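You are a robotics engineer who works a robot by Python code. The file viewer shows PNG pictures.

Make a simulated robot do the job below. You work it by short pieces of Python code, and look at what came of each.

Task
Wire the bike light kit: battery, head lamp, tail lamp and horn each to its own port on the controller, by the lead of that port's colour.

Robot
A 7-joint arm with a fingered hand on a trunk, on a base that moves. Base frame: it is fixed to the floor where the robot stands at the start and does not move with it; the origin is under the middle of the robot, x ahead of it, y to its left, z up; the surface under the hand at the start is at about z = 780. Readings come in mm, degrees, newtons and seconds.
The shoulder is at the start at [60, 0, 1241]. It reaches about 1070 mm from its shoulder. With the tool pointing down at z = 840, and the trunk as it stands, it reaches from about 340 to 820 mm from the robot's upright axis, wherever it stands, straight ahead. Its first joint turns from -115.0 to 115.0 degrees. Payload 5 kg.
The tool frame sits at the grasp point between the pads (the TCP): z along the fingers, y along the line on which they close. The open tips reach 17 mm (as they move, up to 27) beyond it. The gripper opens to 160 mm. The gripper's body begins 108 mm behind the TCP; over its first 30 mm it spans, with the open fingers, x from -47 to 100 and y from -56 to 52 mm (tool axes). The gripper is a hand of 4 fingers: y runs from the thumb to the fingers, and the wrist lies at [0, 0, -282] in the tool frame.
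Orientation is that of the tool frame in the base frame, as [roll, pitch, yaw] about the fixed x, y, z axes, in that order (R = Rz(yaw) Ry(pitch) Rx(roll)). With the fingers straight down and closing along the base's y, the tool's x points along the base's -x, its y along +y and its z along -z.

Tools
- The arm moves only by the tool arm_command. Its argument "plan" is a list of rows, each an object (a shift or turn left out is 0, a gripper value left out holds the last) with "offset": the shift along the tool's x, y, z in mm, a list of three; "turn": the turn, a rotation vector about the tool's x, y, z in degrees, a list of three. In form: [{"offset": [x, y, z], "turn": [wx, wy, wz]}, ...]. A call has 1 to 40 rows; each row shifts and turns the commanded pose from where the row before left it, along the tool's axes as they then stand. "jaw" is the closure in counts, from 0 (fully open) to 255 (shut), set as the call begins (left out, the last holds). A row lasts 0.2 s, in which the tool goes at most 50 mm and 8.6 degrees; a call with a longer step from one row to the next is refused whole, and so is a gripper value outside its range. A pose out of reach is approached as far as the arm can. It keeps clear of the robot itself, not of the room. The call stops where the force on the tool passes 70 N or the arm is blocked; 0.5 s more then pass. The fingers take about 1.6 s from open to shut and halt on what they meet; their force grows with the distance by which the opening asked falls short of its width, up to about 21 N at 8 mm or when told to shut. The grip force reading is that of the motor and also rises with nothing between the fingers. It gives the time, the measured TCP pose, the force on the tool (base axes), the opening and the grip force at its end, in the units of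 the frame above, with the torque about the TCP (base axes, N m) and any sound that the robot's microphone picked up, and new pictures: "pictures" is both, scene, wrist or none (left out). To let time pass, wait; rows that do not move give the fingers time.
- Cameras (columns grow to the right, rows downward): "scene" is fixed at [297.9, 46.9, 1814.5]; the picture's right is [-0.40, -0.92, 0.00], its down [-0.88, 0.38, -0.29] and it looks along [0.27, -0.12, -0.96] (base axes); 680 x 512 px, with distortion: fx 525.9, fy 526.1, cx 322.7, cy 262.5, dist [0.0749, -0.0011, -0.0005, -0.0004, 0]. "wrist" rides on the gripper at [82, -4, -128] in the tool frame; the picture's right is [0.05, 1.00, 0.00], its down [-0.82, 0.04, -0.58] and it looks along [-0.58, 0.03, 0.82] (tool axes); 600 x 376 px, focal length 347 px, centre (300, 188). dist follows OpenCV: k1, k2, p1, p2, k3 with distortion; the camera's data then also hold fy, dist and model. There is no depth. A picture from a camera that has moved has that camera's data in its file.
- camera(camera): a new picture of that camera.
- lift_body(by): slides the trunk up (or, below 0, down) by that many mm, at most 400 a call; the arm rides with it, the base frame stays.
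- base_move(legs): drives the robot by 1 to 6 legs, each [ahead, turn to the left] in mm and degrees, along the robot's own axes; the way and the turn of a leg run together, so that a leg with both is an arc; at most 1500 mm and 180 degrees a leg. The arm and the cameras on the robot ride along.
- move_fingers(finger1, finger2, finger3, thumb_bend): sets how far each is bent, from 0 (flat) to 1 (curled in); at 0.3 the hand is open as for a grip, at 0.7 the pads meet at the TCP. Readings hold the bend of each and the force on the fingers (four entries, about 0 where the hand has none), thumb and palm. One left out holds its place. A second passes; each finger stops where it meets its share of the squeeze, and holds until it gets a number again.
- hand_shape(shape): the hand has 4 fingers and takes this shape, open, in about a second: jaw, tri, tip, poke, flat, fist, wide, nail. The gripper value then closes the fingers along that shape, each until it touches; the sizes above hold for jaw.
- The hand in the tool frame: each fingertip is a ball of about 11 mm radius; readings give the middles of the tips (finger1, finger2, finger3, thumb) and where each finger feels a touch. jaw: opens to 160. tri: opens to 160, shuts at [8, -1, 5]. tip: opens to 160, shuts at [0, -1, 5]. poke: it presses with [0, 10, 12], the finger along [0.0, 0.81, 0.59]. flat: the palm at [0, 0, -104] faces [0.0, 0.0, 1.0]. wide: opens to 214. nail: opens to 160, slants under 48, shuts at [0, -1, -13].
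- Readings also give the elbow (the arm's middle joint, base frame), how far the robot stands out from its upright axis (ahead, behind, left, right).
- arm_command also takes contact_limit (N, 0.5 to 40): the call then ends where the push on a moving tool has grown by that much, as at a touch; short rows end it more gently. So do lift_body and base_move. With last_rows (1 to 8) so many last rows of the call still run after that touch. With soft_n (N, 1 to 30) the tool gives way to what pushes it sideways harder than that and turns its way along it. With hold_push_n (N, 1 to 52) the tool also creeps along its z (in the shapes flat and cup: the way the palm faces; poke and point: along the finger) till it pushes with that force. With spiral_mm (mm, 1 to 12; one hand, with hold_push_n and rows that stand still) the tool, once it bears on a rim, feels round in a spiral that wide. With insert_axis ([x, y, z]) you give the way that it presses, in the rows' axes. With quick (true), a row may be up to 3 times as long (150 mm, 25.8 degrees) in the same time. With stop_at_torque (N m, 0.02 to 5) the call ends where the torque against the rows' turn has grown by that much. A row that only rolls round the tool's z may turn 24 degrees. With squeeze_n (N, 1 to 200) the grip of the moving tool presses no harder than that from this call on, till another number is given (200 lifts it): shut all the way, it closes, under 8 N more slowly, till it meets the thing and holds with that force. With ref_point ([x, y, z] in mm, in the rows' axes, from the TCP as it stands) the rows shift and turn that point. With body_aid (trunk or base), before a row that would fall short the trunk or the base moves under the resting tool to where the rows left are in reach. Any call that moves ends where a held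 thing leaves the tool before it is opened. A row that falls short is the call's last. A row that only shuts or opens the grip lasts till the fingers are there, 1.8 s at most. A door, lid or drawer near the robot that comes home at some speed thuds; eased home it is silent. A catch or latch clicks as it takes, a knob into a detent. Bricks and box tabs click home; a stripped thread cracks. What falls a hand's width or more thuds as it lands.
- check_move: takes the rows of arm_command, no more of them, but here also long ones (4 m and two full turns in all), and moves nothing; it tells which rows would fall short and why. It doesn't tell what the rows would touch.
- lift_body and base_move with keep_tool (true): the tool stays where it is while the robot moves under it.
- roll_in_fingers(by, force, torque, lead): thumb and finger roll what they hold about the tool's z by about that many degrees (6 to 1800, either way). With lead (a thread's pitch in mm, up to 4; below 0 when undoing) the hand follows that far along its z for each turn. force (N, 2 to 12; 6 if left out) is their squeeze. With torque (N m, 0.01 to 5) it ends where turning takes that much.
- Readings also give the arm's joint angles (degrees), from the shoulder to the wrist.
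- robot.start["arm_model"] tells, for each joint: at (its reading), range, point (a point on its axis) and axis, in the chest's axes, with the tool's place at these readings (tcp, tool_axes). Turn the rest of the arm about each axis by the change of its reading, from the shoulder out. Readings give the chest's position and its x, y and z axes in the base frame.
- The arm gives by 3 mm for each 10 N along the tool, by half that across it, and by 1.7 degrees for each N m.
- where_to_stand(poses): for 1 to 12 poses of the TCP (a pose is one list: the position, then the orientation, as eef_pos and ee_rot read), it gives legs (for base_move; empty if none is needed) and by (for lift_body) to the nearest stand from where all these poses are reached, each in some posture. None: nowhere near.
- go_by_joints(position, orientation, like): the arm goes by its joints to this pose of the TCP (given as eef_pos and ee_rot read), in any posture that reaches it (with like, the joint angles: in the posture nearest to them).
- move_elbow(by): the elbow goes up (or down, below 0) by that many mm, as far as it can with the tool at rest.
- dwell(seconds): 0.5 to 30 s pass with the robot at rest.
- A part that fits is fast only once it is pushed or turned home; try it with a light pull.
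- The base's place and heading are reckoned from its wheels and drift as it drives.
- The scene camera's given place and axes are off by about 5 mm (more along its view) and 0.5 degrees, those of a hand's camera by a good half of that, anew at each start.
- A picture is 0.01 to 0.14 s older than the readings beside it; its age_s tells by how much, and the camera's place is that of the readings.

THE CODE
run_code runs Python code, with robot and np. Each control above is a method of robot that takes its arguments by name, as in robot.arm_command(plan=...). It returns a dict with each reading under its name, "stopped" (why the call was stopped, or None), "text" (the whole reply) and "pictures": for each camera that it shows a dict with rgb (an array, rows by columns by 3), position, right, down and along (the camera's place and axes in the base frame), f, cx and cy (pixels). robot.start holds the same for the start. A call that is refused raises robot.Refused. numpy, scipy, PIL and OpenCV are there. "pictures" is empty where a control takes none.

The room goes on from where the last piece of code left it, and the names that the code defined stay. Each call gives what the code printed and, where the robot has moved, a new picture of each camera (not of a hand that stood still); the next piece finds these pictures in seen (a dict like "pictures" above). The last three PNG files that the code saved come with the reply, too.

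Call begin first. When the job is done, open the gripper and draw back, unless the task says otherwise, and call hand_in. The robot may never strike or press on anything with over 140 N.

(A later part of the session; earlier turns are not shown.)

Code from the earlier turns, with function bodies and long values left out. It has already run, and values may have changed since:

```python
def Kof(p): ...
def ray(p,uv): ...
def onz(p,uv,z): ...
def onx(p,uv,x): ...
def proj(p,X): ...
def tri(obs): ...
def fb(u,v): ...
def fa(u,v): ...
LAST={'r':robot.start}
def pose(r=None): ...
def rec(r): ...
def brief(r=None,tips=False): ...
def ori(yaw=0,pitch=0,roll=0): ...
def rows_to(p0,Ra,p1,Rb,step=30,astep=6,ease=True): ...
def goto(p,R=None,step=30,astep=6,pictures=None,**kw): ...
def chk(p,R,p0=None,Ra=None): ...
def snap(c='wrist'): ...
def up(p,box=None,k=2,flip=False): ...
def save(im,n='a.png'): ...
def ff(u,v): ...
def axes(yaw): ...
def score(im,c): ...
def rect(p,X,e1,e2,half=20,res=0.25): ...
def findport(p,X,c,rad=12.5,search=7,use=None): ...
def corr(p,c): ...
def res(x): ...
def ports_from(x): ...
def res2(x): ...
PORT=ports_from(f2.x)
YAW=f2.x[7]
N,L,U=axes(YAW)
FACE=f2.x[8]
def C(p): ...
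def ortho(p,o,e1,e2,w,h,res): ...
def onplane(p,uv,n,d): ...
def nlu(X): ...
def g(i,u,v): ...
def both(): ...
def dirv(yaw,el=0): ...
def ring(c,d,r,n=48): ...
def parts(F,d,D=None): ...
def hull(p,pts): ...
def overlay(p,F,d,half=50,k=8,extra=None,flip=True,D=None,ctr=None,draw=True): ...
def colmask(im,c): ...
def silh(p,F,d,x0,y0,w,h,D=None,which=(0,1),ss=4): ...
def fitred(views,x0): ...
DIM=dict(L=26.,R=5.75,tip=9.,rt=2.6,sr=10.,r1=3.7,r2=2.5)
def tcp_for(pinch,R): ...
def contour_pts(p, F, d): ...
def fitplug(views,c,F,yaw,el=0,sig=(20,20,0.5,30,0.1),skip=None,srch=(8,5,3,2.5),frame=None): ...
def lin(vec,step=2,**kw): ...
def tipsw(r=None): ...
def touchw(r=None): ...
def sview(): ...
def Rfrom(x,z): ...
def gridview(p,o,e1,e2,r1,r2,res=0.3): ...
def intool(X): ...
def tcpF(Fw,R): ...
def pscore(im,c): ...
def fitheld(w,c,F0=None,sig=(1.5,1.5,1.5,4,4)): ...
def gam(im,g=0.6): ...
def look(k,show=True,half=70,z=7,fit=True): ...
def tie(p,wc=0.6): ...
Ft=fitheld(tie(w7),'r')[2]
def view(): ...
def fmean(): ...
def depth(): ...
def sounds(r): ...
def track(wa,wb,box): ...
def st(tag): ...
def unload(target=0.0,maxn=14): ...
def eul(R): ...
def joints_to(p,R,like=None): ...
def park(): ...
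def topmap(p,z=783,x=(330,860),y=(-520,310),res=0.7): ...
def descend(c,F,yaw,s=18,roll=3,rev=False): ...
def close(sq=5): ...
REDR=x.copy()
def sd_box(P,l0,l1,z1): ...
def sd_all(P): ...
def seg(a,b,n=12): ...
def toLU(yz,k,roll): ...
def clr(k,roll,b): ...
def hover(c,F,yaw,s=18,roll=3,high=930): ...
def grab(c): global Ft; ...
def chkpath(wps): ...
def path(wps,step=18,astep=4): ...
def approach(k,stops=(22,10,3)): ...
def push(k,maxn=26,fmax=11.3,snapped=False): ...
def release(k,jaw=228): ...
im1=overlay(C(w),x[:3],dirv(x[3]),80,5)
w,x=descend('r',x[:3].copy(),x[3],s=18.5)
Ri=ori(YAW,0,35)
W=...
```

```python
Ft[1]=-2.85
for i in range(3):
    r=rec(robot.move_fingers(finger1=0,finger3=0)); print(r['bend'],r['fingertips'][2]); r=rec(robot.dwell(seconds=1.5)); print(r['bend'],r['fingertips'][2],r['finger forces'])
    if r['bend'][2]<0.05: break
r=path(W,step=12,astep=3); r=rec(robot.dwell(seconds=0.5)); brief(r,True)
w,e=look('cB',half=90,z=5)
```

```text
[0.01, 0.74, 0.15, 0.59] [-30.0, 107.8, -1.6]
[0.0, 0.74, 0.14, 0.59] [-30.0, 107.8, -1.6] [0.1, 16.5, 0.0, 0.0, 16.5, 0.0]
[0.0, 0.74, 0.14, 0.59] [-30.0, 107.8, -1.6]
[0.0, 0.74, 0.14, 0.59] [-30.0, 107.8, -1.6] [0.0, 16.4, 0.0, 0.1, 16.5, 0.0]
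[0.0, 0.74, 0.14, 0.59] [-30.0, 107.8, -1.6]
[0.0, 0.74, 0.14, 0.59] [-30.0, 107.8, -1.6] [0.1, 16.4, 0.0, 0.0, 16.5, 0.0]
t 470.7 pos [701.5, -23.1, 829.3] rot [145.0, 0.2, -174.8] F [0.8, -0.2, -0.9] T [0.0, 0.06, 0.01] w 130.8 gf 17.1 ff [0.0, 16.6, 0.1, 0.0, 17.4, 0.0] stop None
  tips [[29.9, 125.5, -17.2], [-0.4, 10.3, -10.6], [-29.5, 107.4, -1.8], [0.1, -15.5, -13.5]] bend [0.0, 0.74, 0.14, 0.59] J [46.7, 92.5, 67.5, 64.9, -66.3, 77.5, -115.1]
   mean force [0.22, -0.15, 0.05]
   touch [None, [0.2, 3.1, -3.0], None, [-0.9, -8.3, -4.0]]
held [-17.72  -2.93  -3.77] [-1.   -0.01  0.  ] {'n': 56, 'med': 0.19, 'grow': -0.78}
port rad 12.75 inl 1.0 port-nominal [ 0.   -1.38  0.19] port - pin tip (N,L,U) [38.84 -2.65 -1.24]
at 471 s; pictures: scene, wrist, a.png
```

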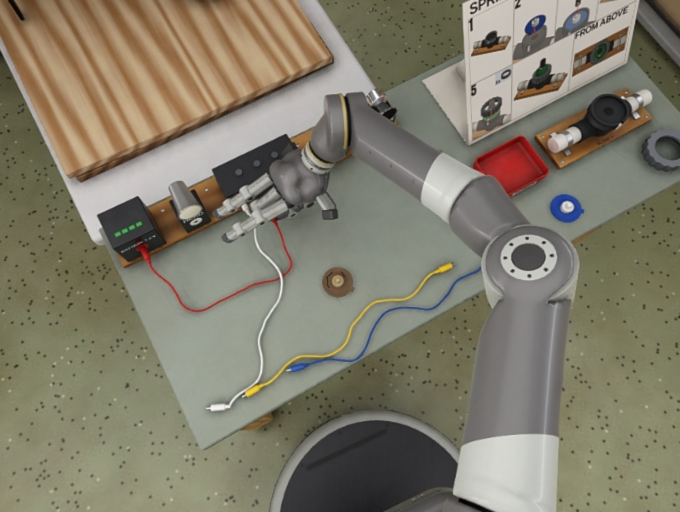

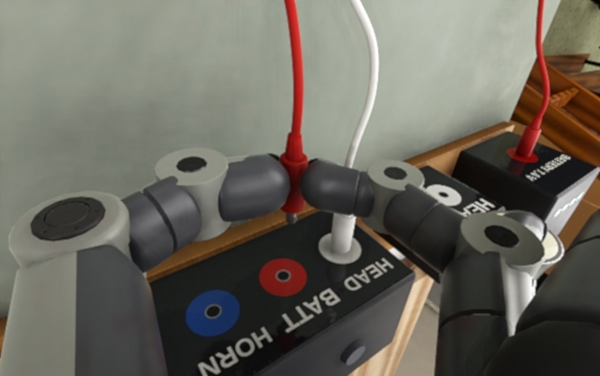

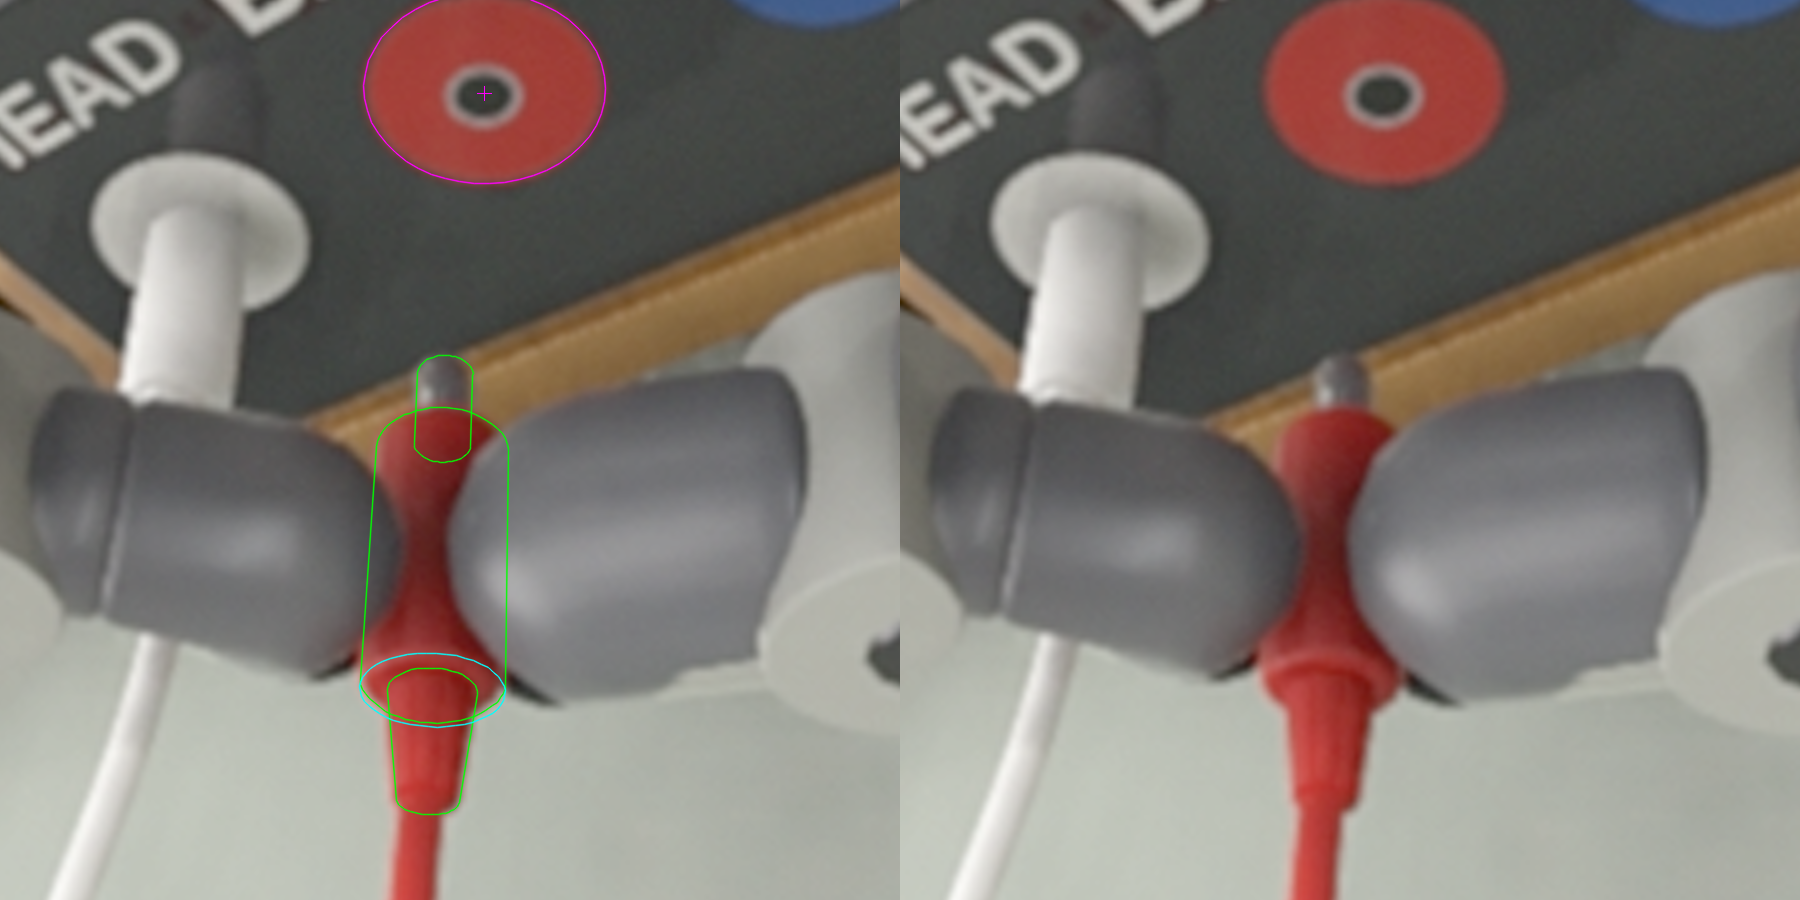

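```python
r=rec(robot.move_fingers(finger3=0.3)); print(r['bend'],r['fingertips'][2],r['finger forces'])
r=rec(robot.dwell(seconds=1)); print(r['bend'],r['fingertips'][2],r['finger forces'])
r=rec(robot.move_fingers(finger3=0.0)); print(r['bend'],r['fingertips'][2],r['finger forces'])
for i in range(3):
    r=rec(robot.dwell(seconds=1)); print(r['bend'],r['fingertips'][2],r['finger forces'])
w,e=look('cB',half=90,z=5)
```

```text
[0.0, 0.74, 0.21, 0.59] [-30.0, 102.1, 2.4] [0.0, 16.6, 0.0, 0.1, 17.5, 0.0]
[0.0, 0.74, 0.2, 0.59] [-30.0, 102.5, 1.1] [0.0, 16.5, 0.0, 0.1, 17.4, 0.0]
[0.0, 0.74, 0.05, 0.59] [-30.0, 119.8, -10.7] [0.1, 16.6, 0.0, 0.0, 17.5, 0.0]
[0.0, 0.74, 0.03, 0.59] [-30.5, 122.3, -13.2] [0.0, 16.5, 0.0, 0.0, 17.5, 0.0]
[0.0, 0.74, 0.03, 0.59] [-30.5, 122.3, -13.2] [0.1, 16.5, 0.0, 0.0, 17.5, 0.0]
[0.0, 0.74, 0.03, 0.59] [-30.5, 122.3, -13.2] [0.1, 16.4, 0.0, 0.0, 17.5, 0.1]
held [-17.72  -2.95  -3.78] [-1.   -0.01  0.  ] {'n': 56, 'med': 0.21, 'grow': -0.76}
port rad 12.75 inl 1.0 port-nominal [ 0.   -1.45  0.24] port - pin tip (N,L,U) [38.86 -2.73 -1.28]
at 477 s; pictures: scene, wrist, a.png
```

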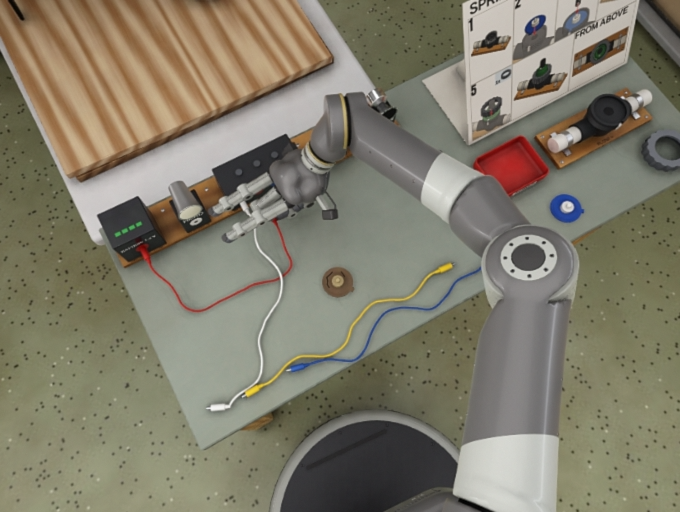

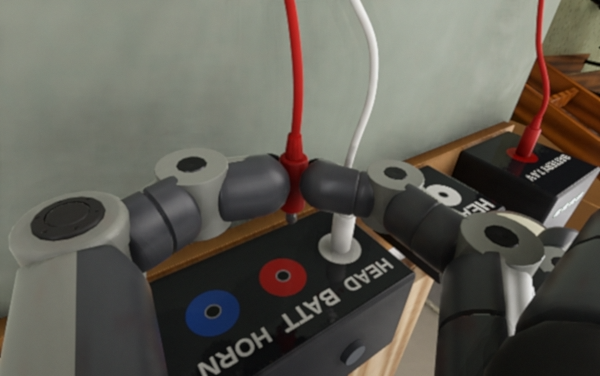

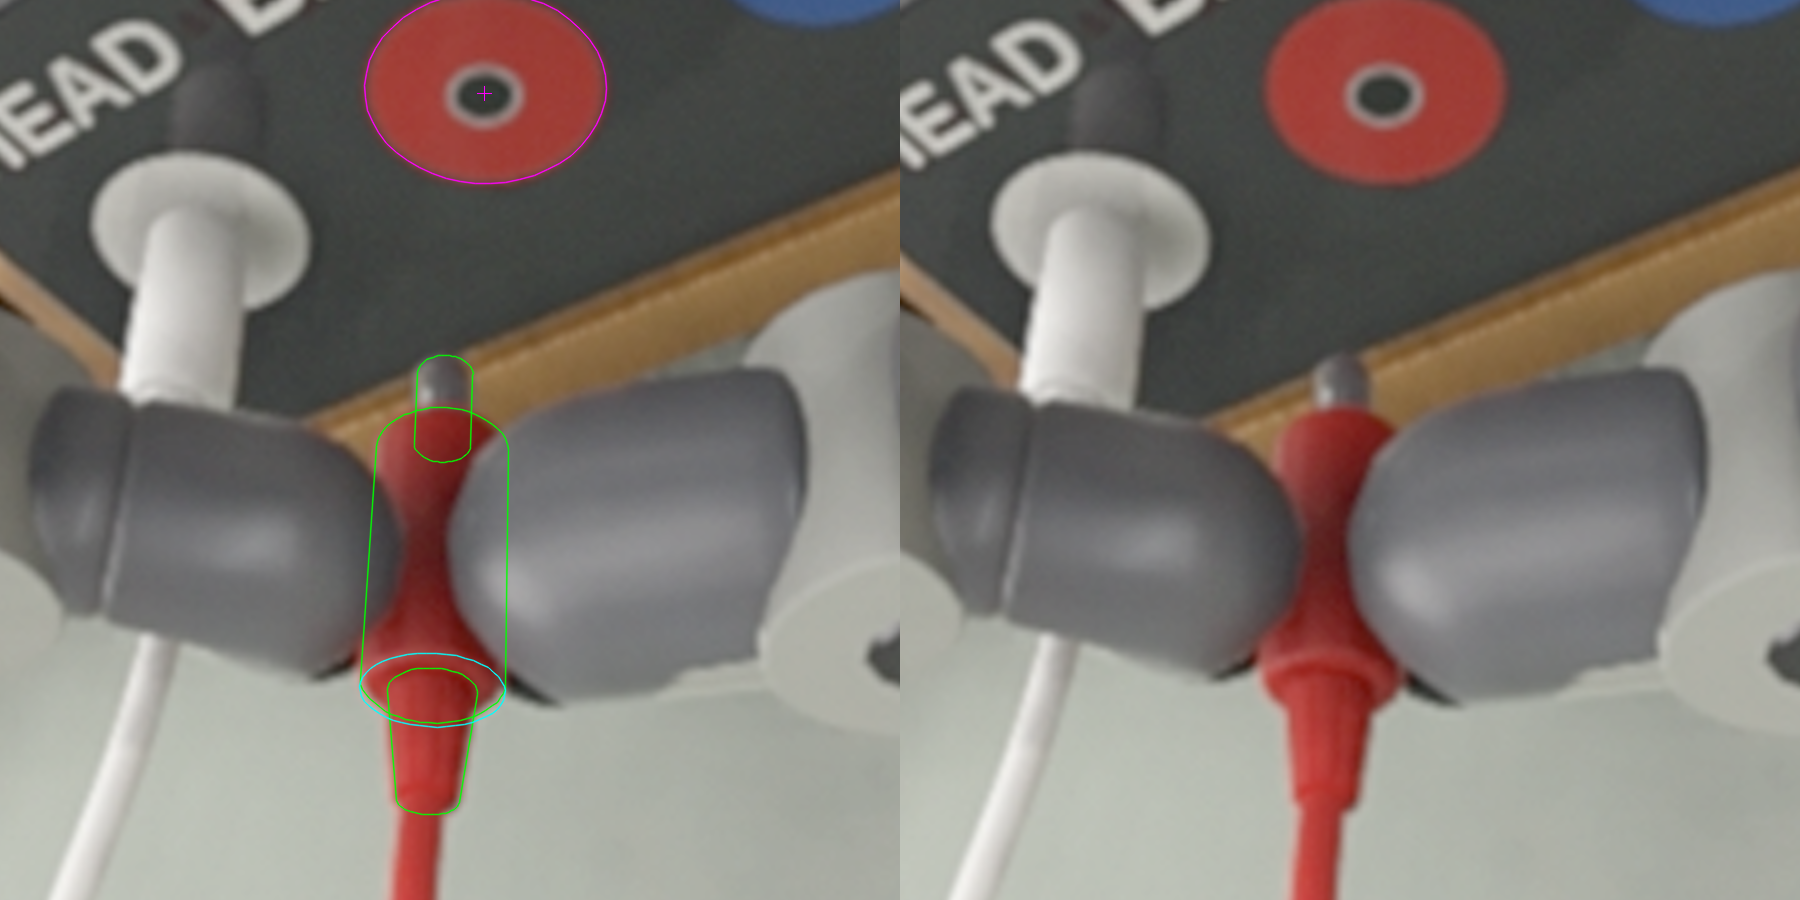

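```python
Ft=np.array([-17.55,-2.85,-3.8])
w,e=approach('cB')
```

```text
port rad 12.75 inl 1.0 port-nominal [ 0.   -1.46  0.26] port - pin tip (N,L,U) [38.73 -2.73 -1.27]
port rad 12.93 inl 1.0 port-nominal [ 0.    0.29 -1.88] port - pin tip (N,L,U) [24.24  1.29 -2.71]
port rad 12.79 inl 0.93 port-nominal [-0.   -0.84 -0.49] port - pin tip (N,L,U) [ 8.79 -0.2   1.45]
port rad 12.7 inl 0.89 port-nominal [ 0.   -1.23  0.68] port - pin tip (N,L,U) [ 2.82 -0.84  1.09]
port rad 12.73 inl 0.81 port-nominal [ 0.   -1.45 -0.23] port - pin tip (N,L,U) [ 3.24  0.23 -0.63]
port rad 12.73 inl 0.79 port-nominal [ 0.   -1.44 -0.17] port - pin tip (N,L,U) [ 3.24  0.24 -0.65]
port rad 12.76 inl 0.83 port-nominal [ 0.   -0.82 -1.24] port - pin tip (N,L,U) [ 3.03 -0.31  0.28]
t 486.0 pos [736.6, -20.4, 826.7] rot [145.0, 0.2, -174.8] F [0.1, 0.0, -0.4] T [-0.02, 0.02, 0.03] w 130.8 gf 17.2 ff [0.1, 16.6, 0.0, 0.0, 17.6, 0.1] stop None
  tips [[29.9, 125.5, -17.2], [-0.4, 10.3, -10.6], [-30.5, 122.3, -13.2], [0.1, -15.5, -13.5]] bend [0.0, 0.74, 0.03, 0.59] J [39.6, 94.0, 67.1, 52.2, -65.1, 82.6, -121.1]
   mean force [0.0, -0.34, -0.12]
   touch [None, [0.2, 2.9, -2.7], None, [0.4, -8.4, -4.1]]
held [-17.49  -2.27  -3.79] [-1.   -0.01  0.01] {'n': 45, 'med': 0.25, 'grow': 0.27}
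port rad 12.77 inl 0.82 port-nominal [ 0.   -0.8  -1.25] port - pin tip (N,L,U) [ 3.03 -0.3   0.27]
at 486 s; pictures: scene, wrist, a.png
```

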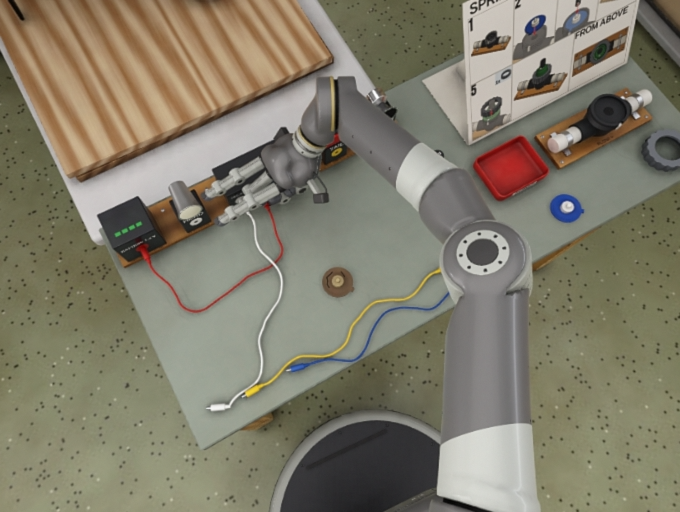

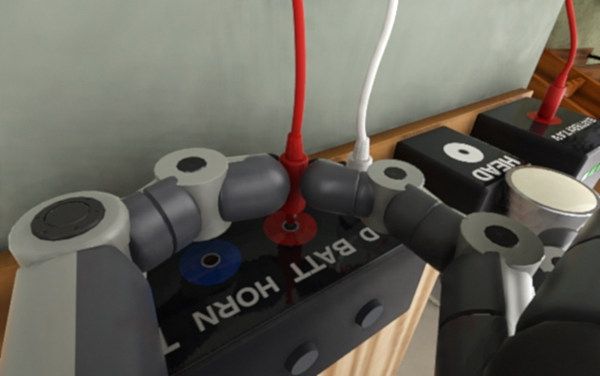

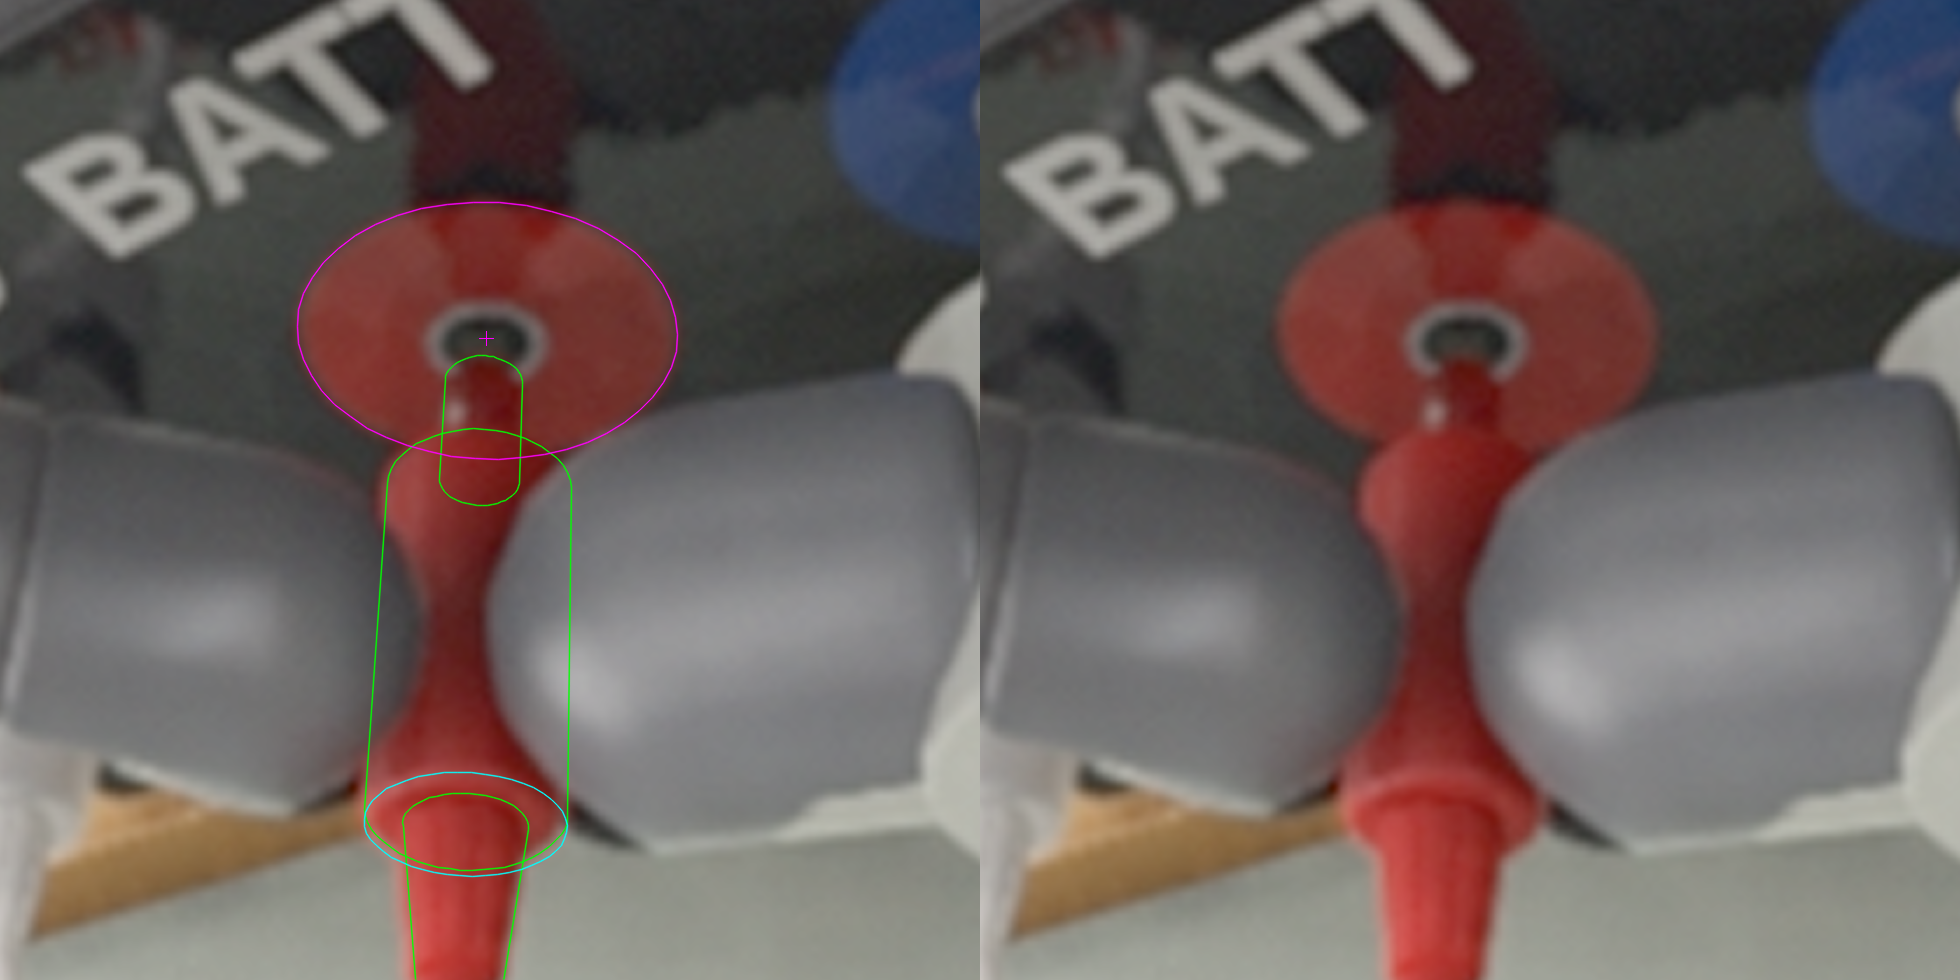

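```python
def push(k,maxn=30,fmax=11.0,snapped=False):
    wref=view();w=wref;f=fmean();s0=None if not snapped else 0.
    for i in range(maxn):
        side=np.clip(f[1:]*0.3,-0.6,0.6)*(np.abs(f[1:])>0.6)
        adv=0.9 if np.abs(f[1:]).max()<1.8 else 0.2
        if snapped: adv=min(adv,0.7)
        r=lin(N*adv+L*side[0]+U*side[1],0.45); sd=sounds(r); f=fmean(); sd.update(sounds(LAST['r'])); w=view()
        p_,R_=w['tcp'];dep=(p_+R_.apply(Ft))@N+DIM['tip']-FACE
        sl,q=track(wref,w,(284,135,306,162));ff_=LAST['r']['finger forces']
        if ('snap' in str(sd) or 'click' in str(sd)) and not snapped: snapped=True;s0=sl[1]
        print(i,'depth',round(dep,1),'F',f,'ff',ff_,'slip px',sl,sd or '')
        if snapped and (f[0]<-fmax or sl[1]-s0<-1.7): break
        if f[0]<-13.5 or np.abs(f[1:]).max()>4.5 or sl[1]<-4 or max(ff_[0],ff_[2],ff_[3],ff_[5])>1.5: print('halt'); break
    return snapped
ok=push('cB');print(ok)
w,e=look('cB',fit=False)
```

```text
0 depth -1.3 F [-0.19 -0.17 -0.32] ff [0.1, 16.6, 0.0, 0.0, 17.5, 0.0] slip px [0. 0.] 
1 depth -1.3 F [ 0.03 -0.05 -0.31] ff [0.0, 16.6, 0.0, 0.0, 17.6, 0.1] slip px [0. 0.] 
2 depth -0.7 F [-0.1  -0.55 -0.39] ff [0.0, 16.6, 0.1, 0.0, 17.6, 0.0] slip px [0. 0.] 
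3 depth -0.7 F [ 0.17 -0.02  0.12] ff [0.0, 16.6, 0.0, 0.0, 17.7, 0.0] slip px [ 0.  -0.2] 
4 depth -0.6 F [-1.23 -0.13 -2.58] ff [0.0, 16.1, 0.0, 0.0, 20.4, 0.0] slip px [-0.6 -0.2] 
5 depth 1.3 F [-1.09  0.54 -0.13] ff [0.0, 16.9, 0.0, 0.0, 18.8, 0.0] slip px [-0.4 -0.4] 
6 depth 2.2 F [-2.88  0.04  0.13] ff [0.1, 17.0, 0.1, 0.1, 18.8, 0.0] slip px [-0.4 -0.6] 
7 depth 2.2 F [-3.06  0.12 -0.15] ff [0.0, 17.1, 0.1, 0.0, 18.7, 0.0] slip px [-0.4 -0.4] 
8 depth 2.3 F [-3.04  1.03 -0.21] ff [0.0, 17.3, 0.1, 0.0, 18.4, 0.0] slip px [-0.2 -0.6] 
9 depth 3.0 F [-3.77 -0.09 -0.27] ff [0.1, 17.0, 0.0, 0.0, 18.7, 0.1] slip px [-0.2 -0.6] 
10 depth 3.6 F [-5.55  0.85  0.36] ff [0.0, 17.2, 0.1, 0.0, 18.4, 0.0] slip px [-0.4 -0.6] 
11 depth 3.5 F [-5.1   0.27 -1.12] ff [0.0, 16.8, 0.0, 0.0, 19.2, 0.0] slip px [-0.4 -0.6] 
12 depth 4.1 F [-8.44 -0.25 -0.92] ff [0.0, 16.7, 0.0, 0.0, 19.5, 0.1] slip px [-0.4 -0.8] 
13 depth 4.3 F [-8.93  0.08  0.04] ff [0.0, 17.2, 0.1, 0.0, 18.6, 0.0] slip px [-0.2 -1. ] 
14 depth 6.9 F [-7.73 -0.28  0.62] ff [0.0, 17.3, 0.0, 0.0, 18.9, 0.0] slip px [-0.2 -1.4] 
15 depth 7.9 F [-7.75  0.63  0.63] ff [0.0, 17.3, 0.0, 0.0, 18.9, 0.0] slip px [-0.2 -1.4] 
16 depth 9.0 F [-7.28 -0.08 -1.18] ff [0.1, 16.8, 0.1, 0.0, 19.4, 0.1] slip px [-0.4 -1.4] {'heard': 'snap'}
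17 depth 9.8 F [-7.72 -0.1   0.08] ff [0.0, 17.0, 0.0, 0.1, 19.2, 0.0] slip px [-0.4 -1.4] 
18 depth 9.8 F [-8.34 -0.57  0.24] ff [0.0, 17.0, 0.1, 0.0, 19.3, 0.0] slip px [-0.4 -1.4] 
19 depth 9.9 F [-7.88  0.31  0.48] ff [0.0, 17.3, 0.1, 0.0, 18.9, 0.0] slip px [-0.2 -1.6] 
20 depth 9.8 F [-12.36  -0.52   1.39] ff [0.0, 17.4, 0.1, 0.1, 19.2, 0.1] slip px [-0.4 -1.8] 
True
port rad 10.27 inl 0.5 port-nominal [ 0.   -1.24  1.53] port - pin tip (N,L,U) [-9.79 -1.33  3.09]
at 511 s; pictures: scene, wrist, a.png
```

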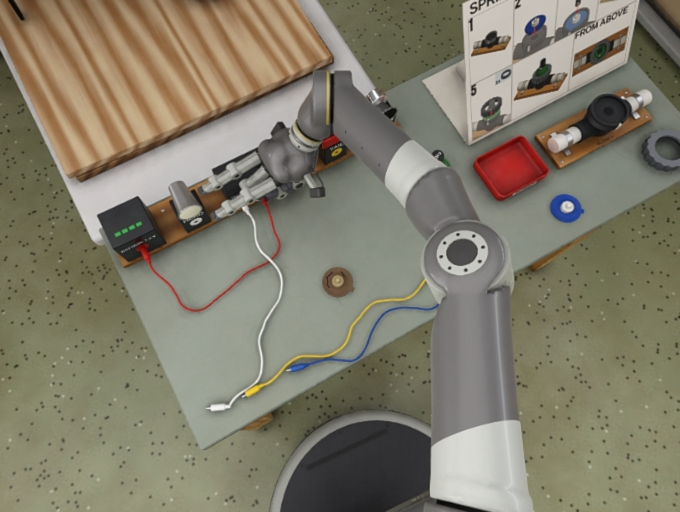

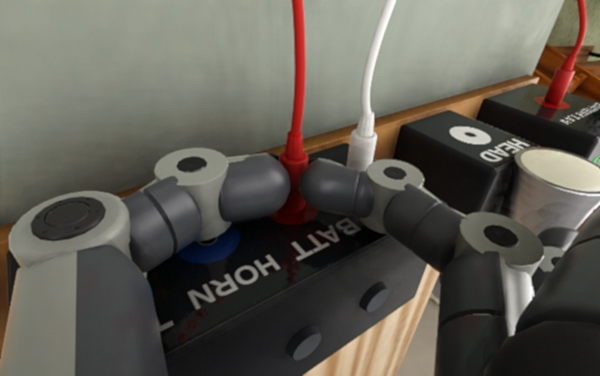

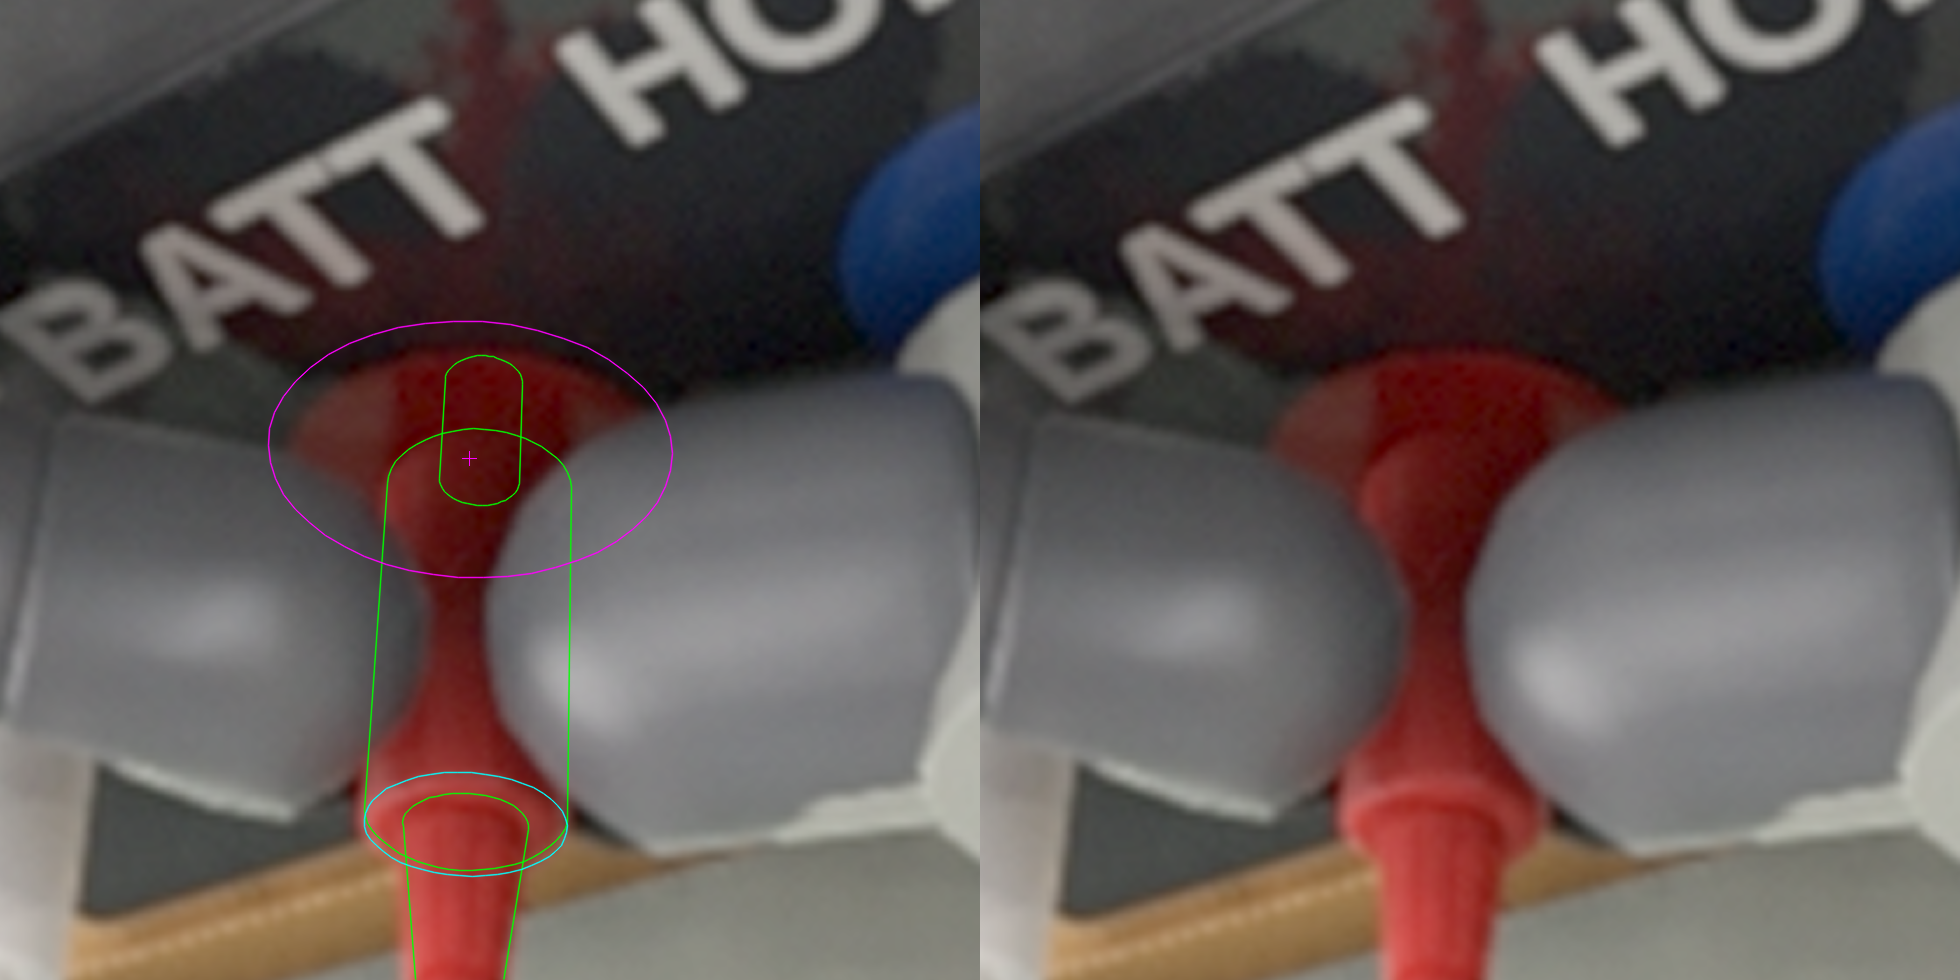

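```python
release('cB')
r=path([([640,-80,960],ori(0,0,15))],step=25,astep=6)
r=park()
S1=snap('scene');save(topmap(S1),'b.png')
```

```text
unload [-10.15  -0.96  -1.16] {}
  unload [-5.52 -0.68 -1.57] {}
  unload [-1.26  0.56  2.41] {}
  unload [-0.14  0.73  1.2 ] {}
  unload [3.39 0.79 0.52] {}
pull [3.64 1.   0.48]
t 518.8 pos [748.9, -20.8, 826.9] rot [145.0, 0.2, -174.8] F [0.2, 0.1, 0.1] T [0.03, -0.05, -0.02] w 15.9 gf 0.1 ff [0.0, 0.0, 0.0, 0.0, 0.1, 0.1] stop None
  tips [[30.2, 124.6, -15.0], [0.1, 18.3, -11.5], [-29.4, 125.0, -14.9], [0.8, -21.7, -14.3]] bend [0.02, 0.71, 0.02, 0.56] J [37.0, 94.4, 66.6, 47.5, -64.3, 84.6, -123.4]
   mean force [0.68, 0.4, 0.04]
   joints allow a turn about the tool's z of [330.0, -50.0]
None [0.1, 0.0, 0.0, 0.0, 0.0, 0.1]
None [0.0, 0.1, 0.0, 0.0, 0.0, 0.0]
None [0.0, 0.0, 0.0, 0.1, 0.0, 0.1]
at 534 s; pictures: scene, wrist, a.png, b.png
```

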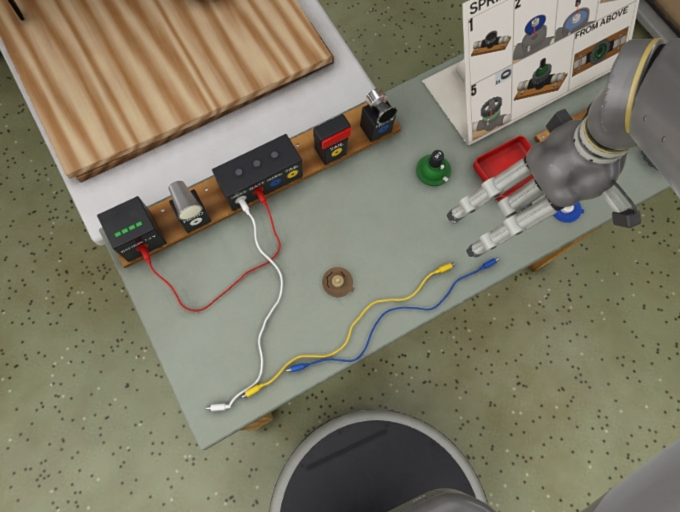

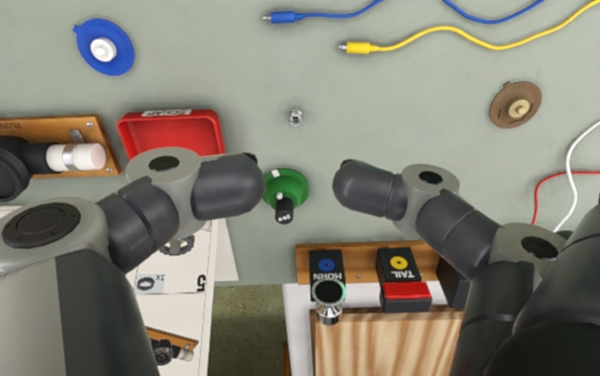

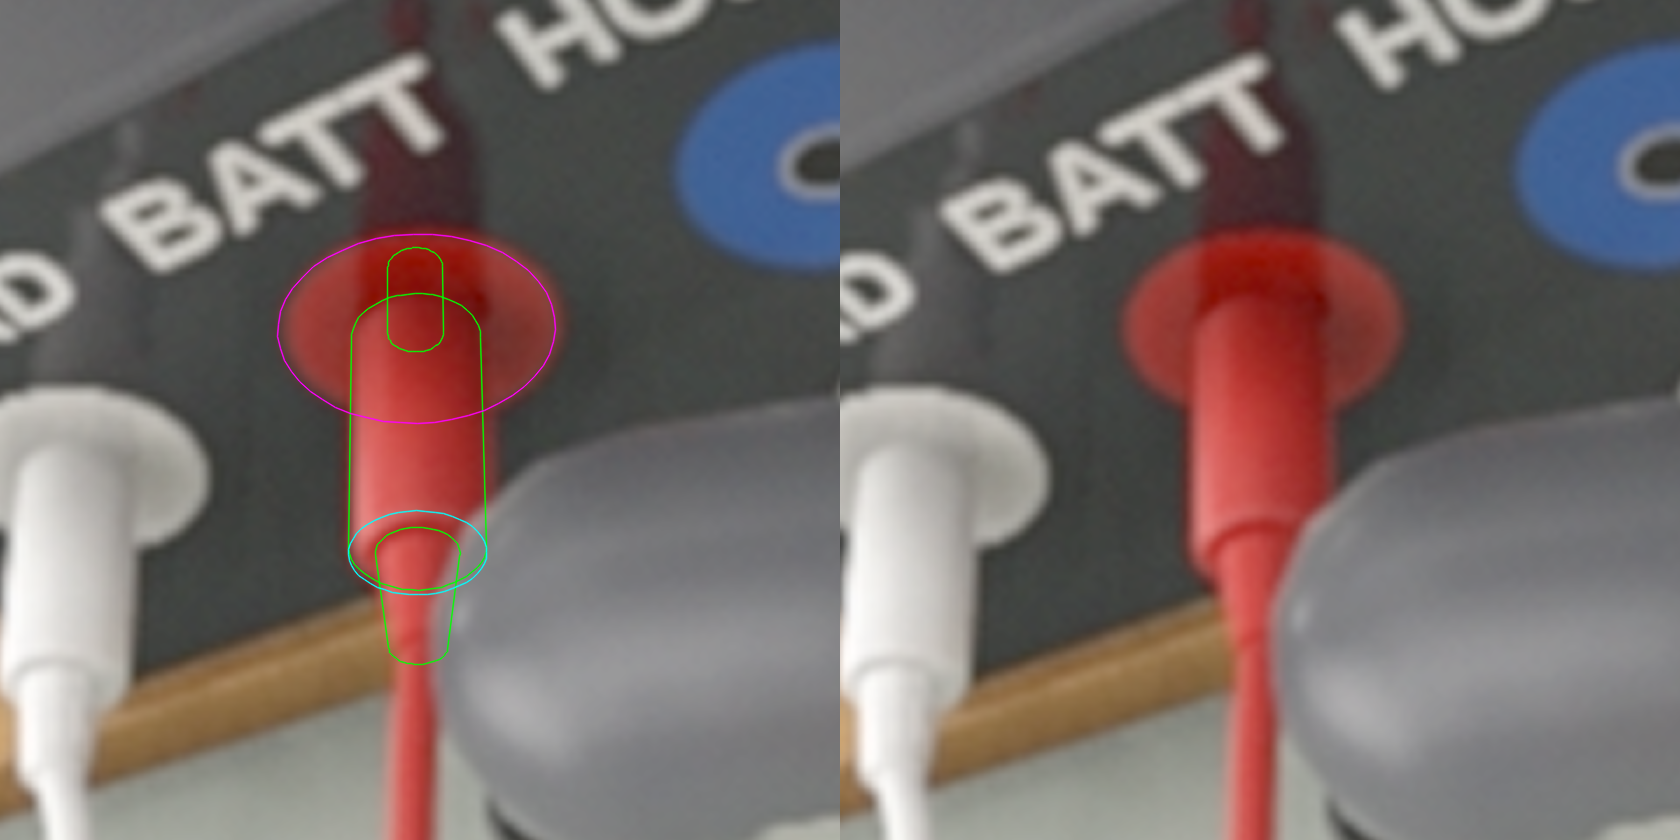

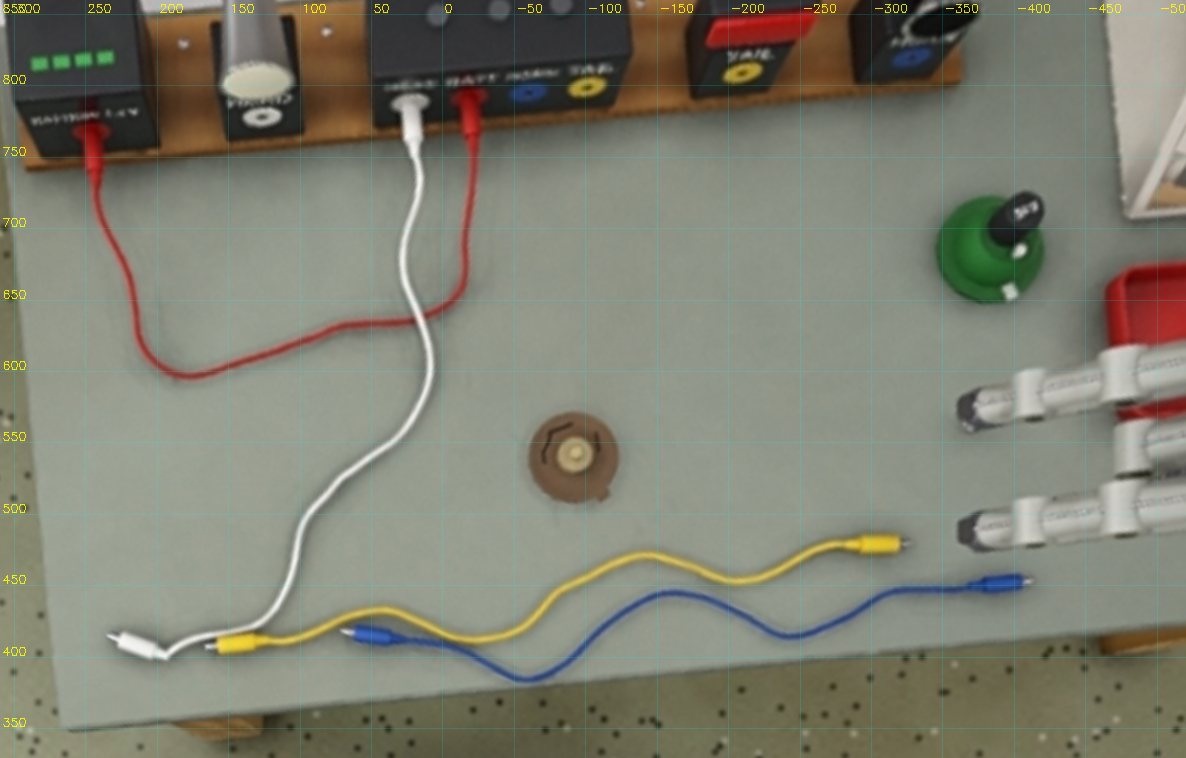

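```python
r=path([([520,-100,1060],ori(0,0,0)),([470,170,980],ori(50,0,2))],step=35,astep=7)
w,x=hover('w',[410,217],68,high=900)
im1=overlay(C(w),x[:3],dirv(x[3]),80,5)
save(im1)
```

```text
every row is in reach
goto err 3.1 0.3
t 541.9 pos [400.9, 202.5, 821.9] rot [177.0, -0.4, -112.2] F [0.3, -0.7, 0.7] T [0.05, 0.02, -0.03] w 24.4 gf 0.0 ff [0.0, 0.1, 0.0, 0.0, 0.0, 0.0] stop None
  tips [[30.2, 124.6, -15.0], [0.0, 24.5, -11.0], [-29.4, 125.0, -14.9], [0.2, -25.9, -14.5]] bend [0.02, 0.68, 0.02, 0.53] J [-11.6, 47.4, 18.6, 125.1, -50.8, 18.7, -92.5]
   joints allow a turn about the tool's z of [360.0, -90.0]
[408.52 220.37 786.31  70.71   0.  ] {'n': 107, 'med': 0.07, 'grow': -0.07}
at 542 s; pictures: scene, wrist, a.png
```

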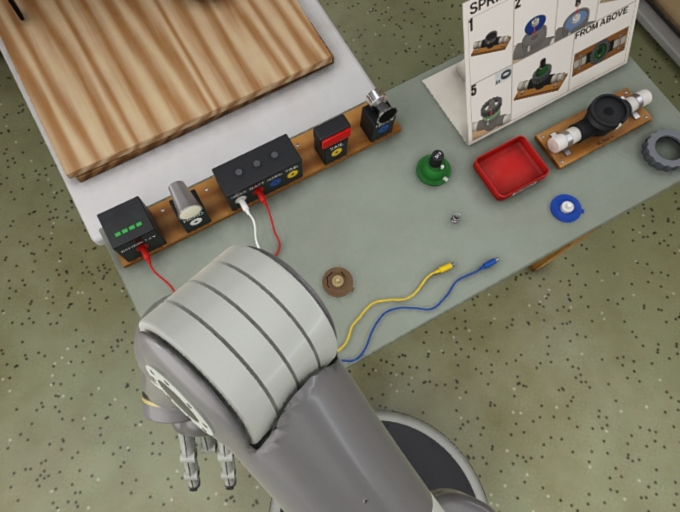

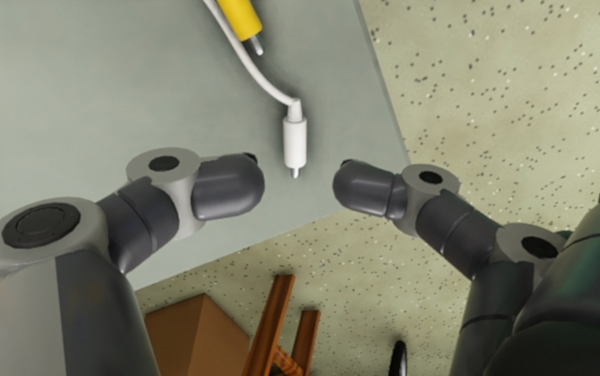

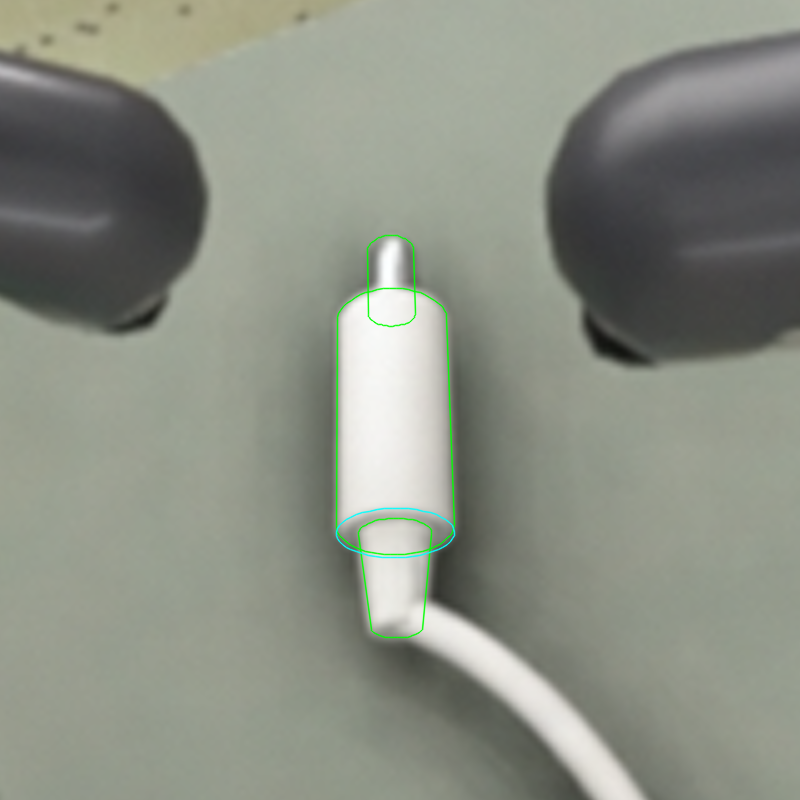

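```python
def flatten():
    for i in range(4):
        r=LAST['r']
        if r['bend'][2]<0.055: break
        if i: r=rec(robot.move_fingers(finger3=0.32)); r=rec(robot.dwell(seconds=0.7))
        r=rec(robot.move_fingers(finger1=0,finger3=0)); r=rec(robot.dwell(seconds=2))
    print('bend',LAST['r']['bend'],LAST['r']['finger forces'])
w,x=descend('w',x[:3].copy(),x[3],s=19)
save(overlay(C(w),x[:3],dirv(x[3]),100,4),'b.png')
p_,R_=w['tcp'];Fq=R_.inv().apply(x[:3]-p_)
assert -20.5<Fq[0]<-16.3 and abs(Fq[1]+1.5)<2.5 and LAST['r']['eef_pos'][2]<783
wg=grab('w')
```

```text
goto err 3.4 0.4
fit [408.97 219.   786.33  70.62   0.  ] {'n': 126, 'med': 0.06, 'grow': 0.06} corr [-2.16 -1.8   0.  ]
t 546.9 pos [399.8, 201.0, 779.8] rot [176.9, 0.4, -109.3] F [0.1, -0.1, 0.3] T [-0.01, -0.03, 0.02] w 24.7 gf 0.0 ff [0.1, 0.0, 0.0, 0.0, 0.8, 0.1] stop stopped in row 11: the force on the tool changed by as much as was asked; the commanded pose now lies on the row's line, as far along as the tool got
   touch [None, None, None, [0.2, -27.3, -1.1]]
   joints allow a turn about the tool's z of [360.0, -100.0]
   stopped in row 11 the force on the tool changed by as much as was asked; the commanded pose now lies on the row's line, as far along as the tool got
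[None, None, None, array([425.5, 191.8, 779.4])]
[409.18 219.86 786.37  70.72   0.  ] {'n': 128, 'med': 0.1, 'grow': 0.2} F tool [-19.2   -1.56  -5.51]
t 551.0 pos [399.5, 201.6, 778.5] rot [176.9, 0.6, -109.2] F [-0.7, 0.4, 4.1] T [-0.02, 0.0, -0.03] w 6.3 gf 4.9 ff [0.0, 5.7, 0.1, 0.0, 5.3, 0.1] stop None
   mean force [-0.71, -0.57, 3.83]
   touch [None, [0.0, 4.2, -8.7], None, [-0.3, -8.1, -9.7]]
   joints allow a turn about the tool's z of [360.0, -100.0]
t 552.4 pos [398.7, 202.1, 798.7] rot [176.9, 0.6, -109.2] F [-0.1, 0.8, 0.6] T [0.0, 0.0, 0.02] w 5.2 gf 4.6 ff [0.0, 3.4, 0.0, 0.0, 3.6, 0.1] stop None
   touch [None, [-0.2, 3.7, -7.2], None, [-0.7, -6.8, -6.6]]
   joints allow a turn about the tool's z of [360.0, -90.0]
t 554.6 pos [398.8, 202.1, 798.5] rot [176.9, 0.5, -109.2] F [0.0, 0.2, 0.4] T [0.0, 0.01, 0.02] w 3.4 gf 12.4 ff [0.0, 10.1, 0.0, 0.1, 10.1, 0.1] stop None
   mean force [0.04, 0.09, -0.12]
   touch [None, [-0.2, 2.5, -4.1], None, [0.1, -7.7, -5.8]]
t 557.4 pos [398.8, 202.1, 798.5] rot [176.9, 0.5, -109.2] F [0.4, -0.7, -0.3] T [-0.03, 0.01, 0.0] w 2.9 gf 20.0 ff [0.1, 16.6, 0.0, 0.1, 17.3, 0.1] stop None
  tips [[30.3, 94.0, 5.0], [-0.6, 10.8, -11.5], [-30.2, 93.9, 4.3], [-0.8, -16.1, -14.0]] bend [0.27, 0.74, 0.27, 0.86] J [-13.8, 50.4, 15.8, 124.4, -53.3, 14.6, -91.2]
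   mean force [0.0, 0.17, -0.09]
   touch [None, [0.3, 2.7, -3.7], None, [0.6, -6.9, -4.9]]
t 561.4 pos [398.8, 202.1, 798.5] rot [176.9, 0.5, -109.2] F [0.5, -0.4, 0.1] T [-0.03, 0.0, 0.01] w 129.4 gf 17.7 ff [0.1, 16.8, 0.1, 0.0, 17.8, 0.0] stop None
  tips [[29.8, 125.0, -15.4], [-0.6, 10.8, -11.5], [-30.2, 121.5, -12.6], [-0.8, -16.1, -14.0]] bend [0.0, 0.74, 0.05, 0.86] J [-13.8, 50.4, 15.8, 124.4, -53.3, 14.6, -91.2]
   mean force [0.2, 0.02, -0.18]
   touch [None, [0.0, 3.2, -2.4], None, [0.1, -6.6, -4.3]]
held [-19.08  -2.13  -4.82] [-57.3    0.38   0.14] {'n': 48, 'med': 0.11, 'grow': 0.24}
at 561 s; pictures: scene, wrist, b.png, a.png
```

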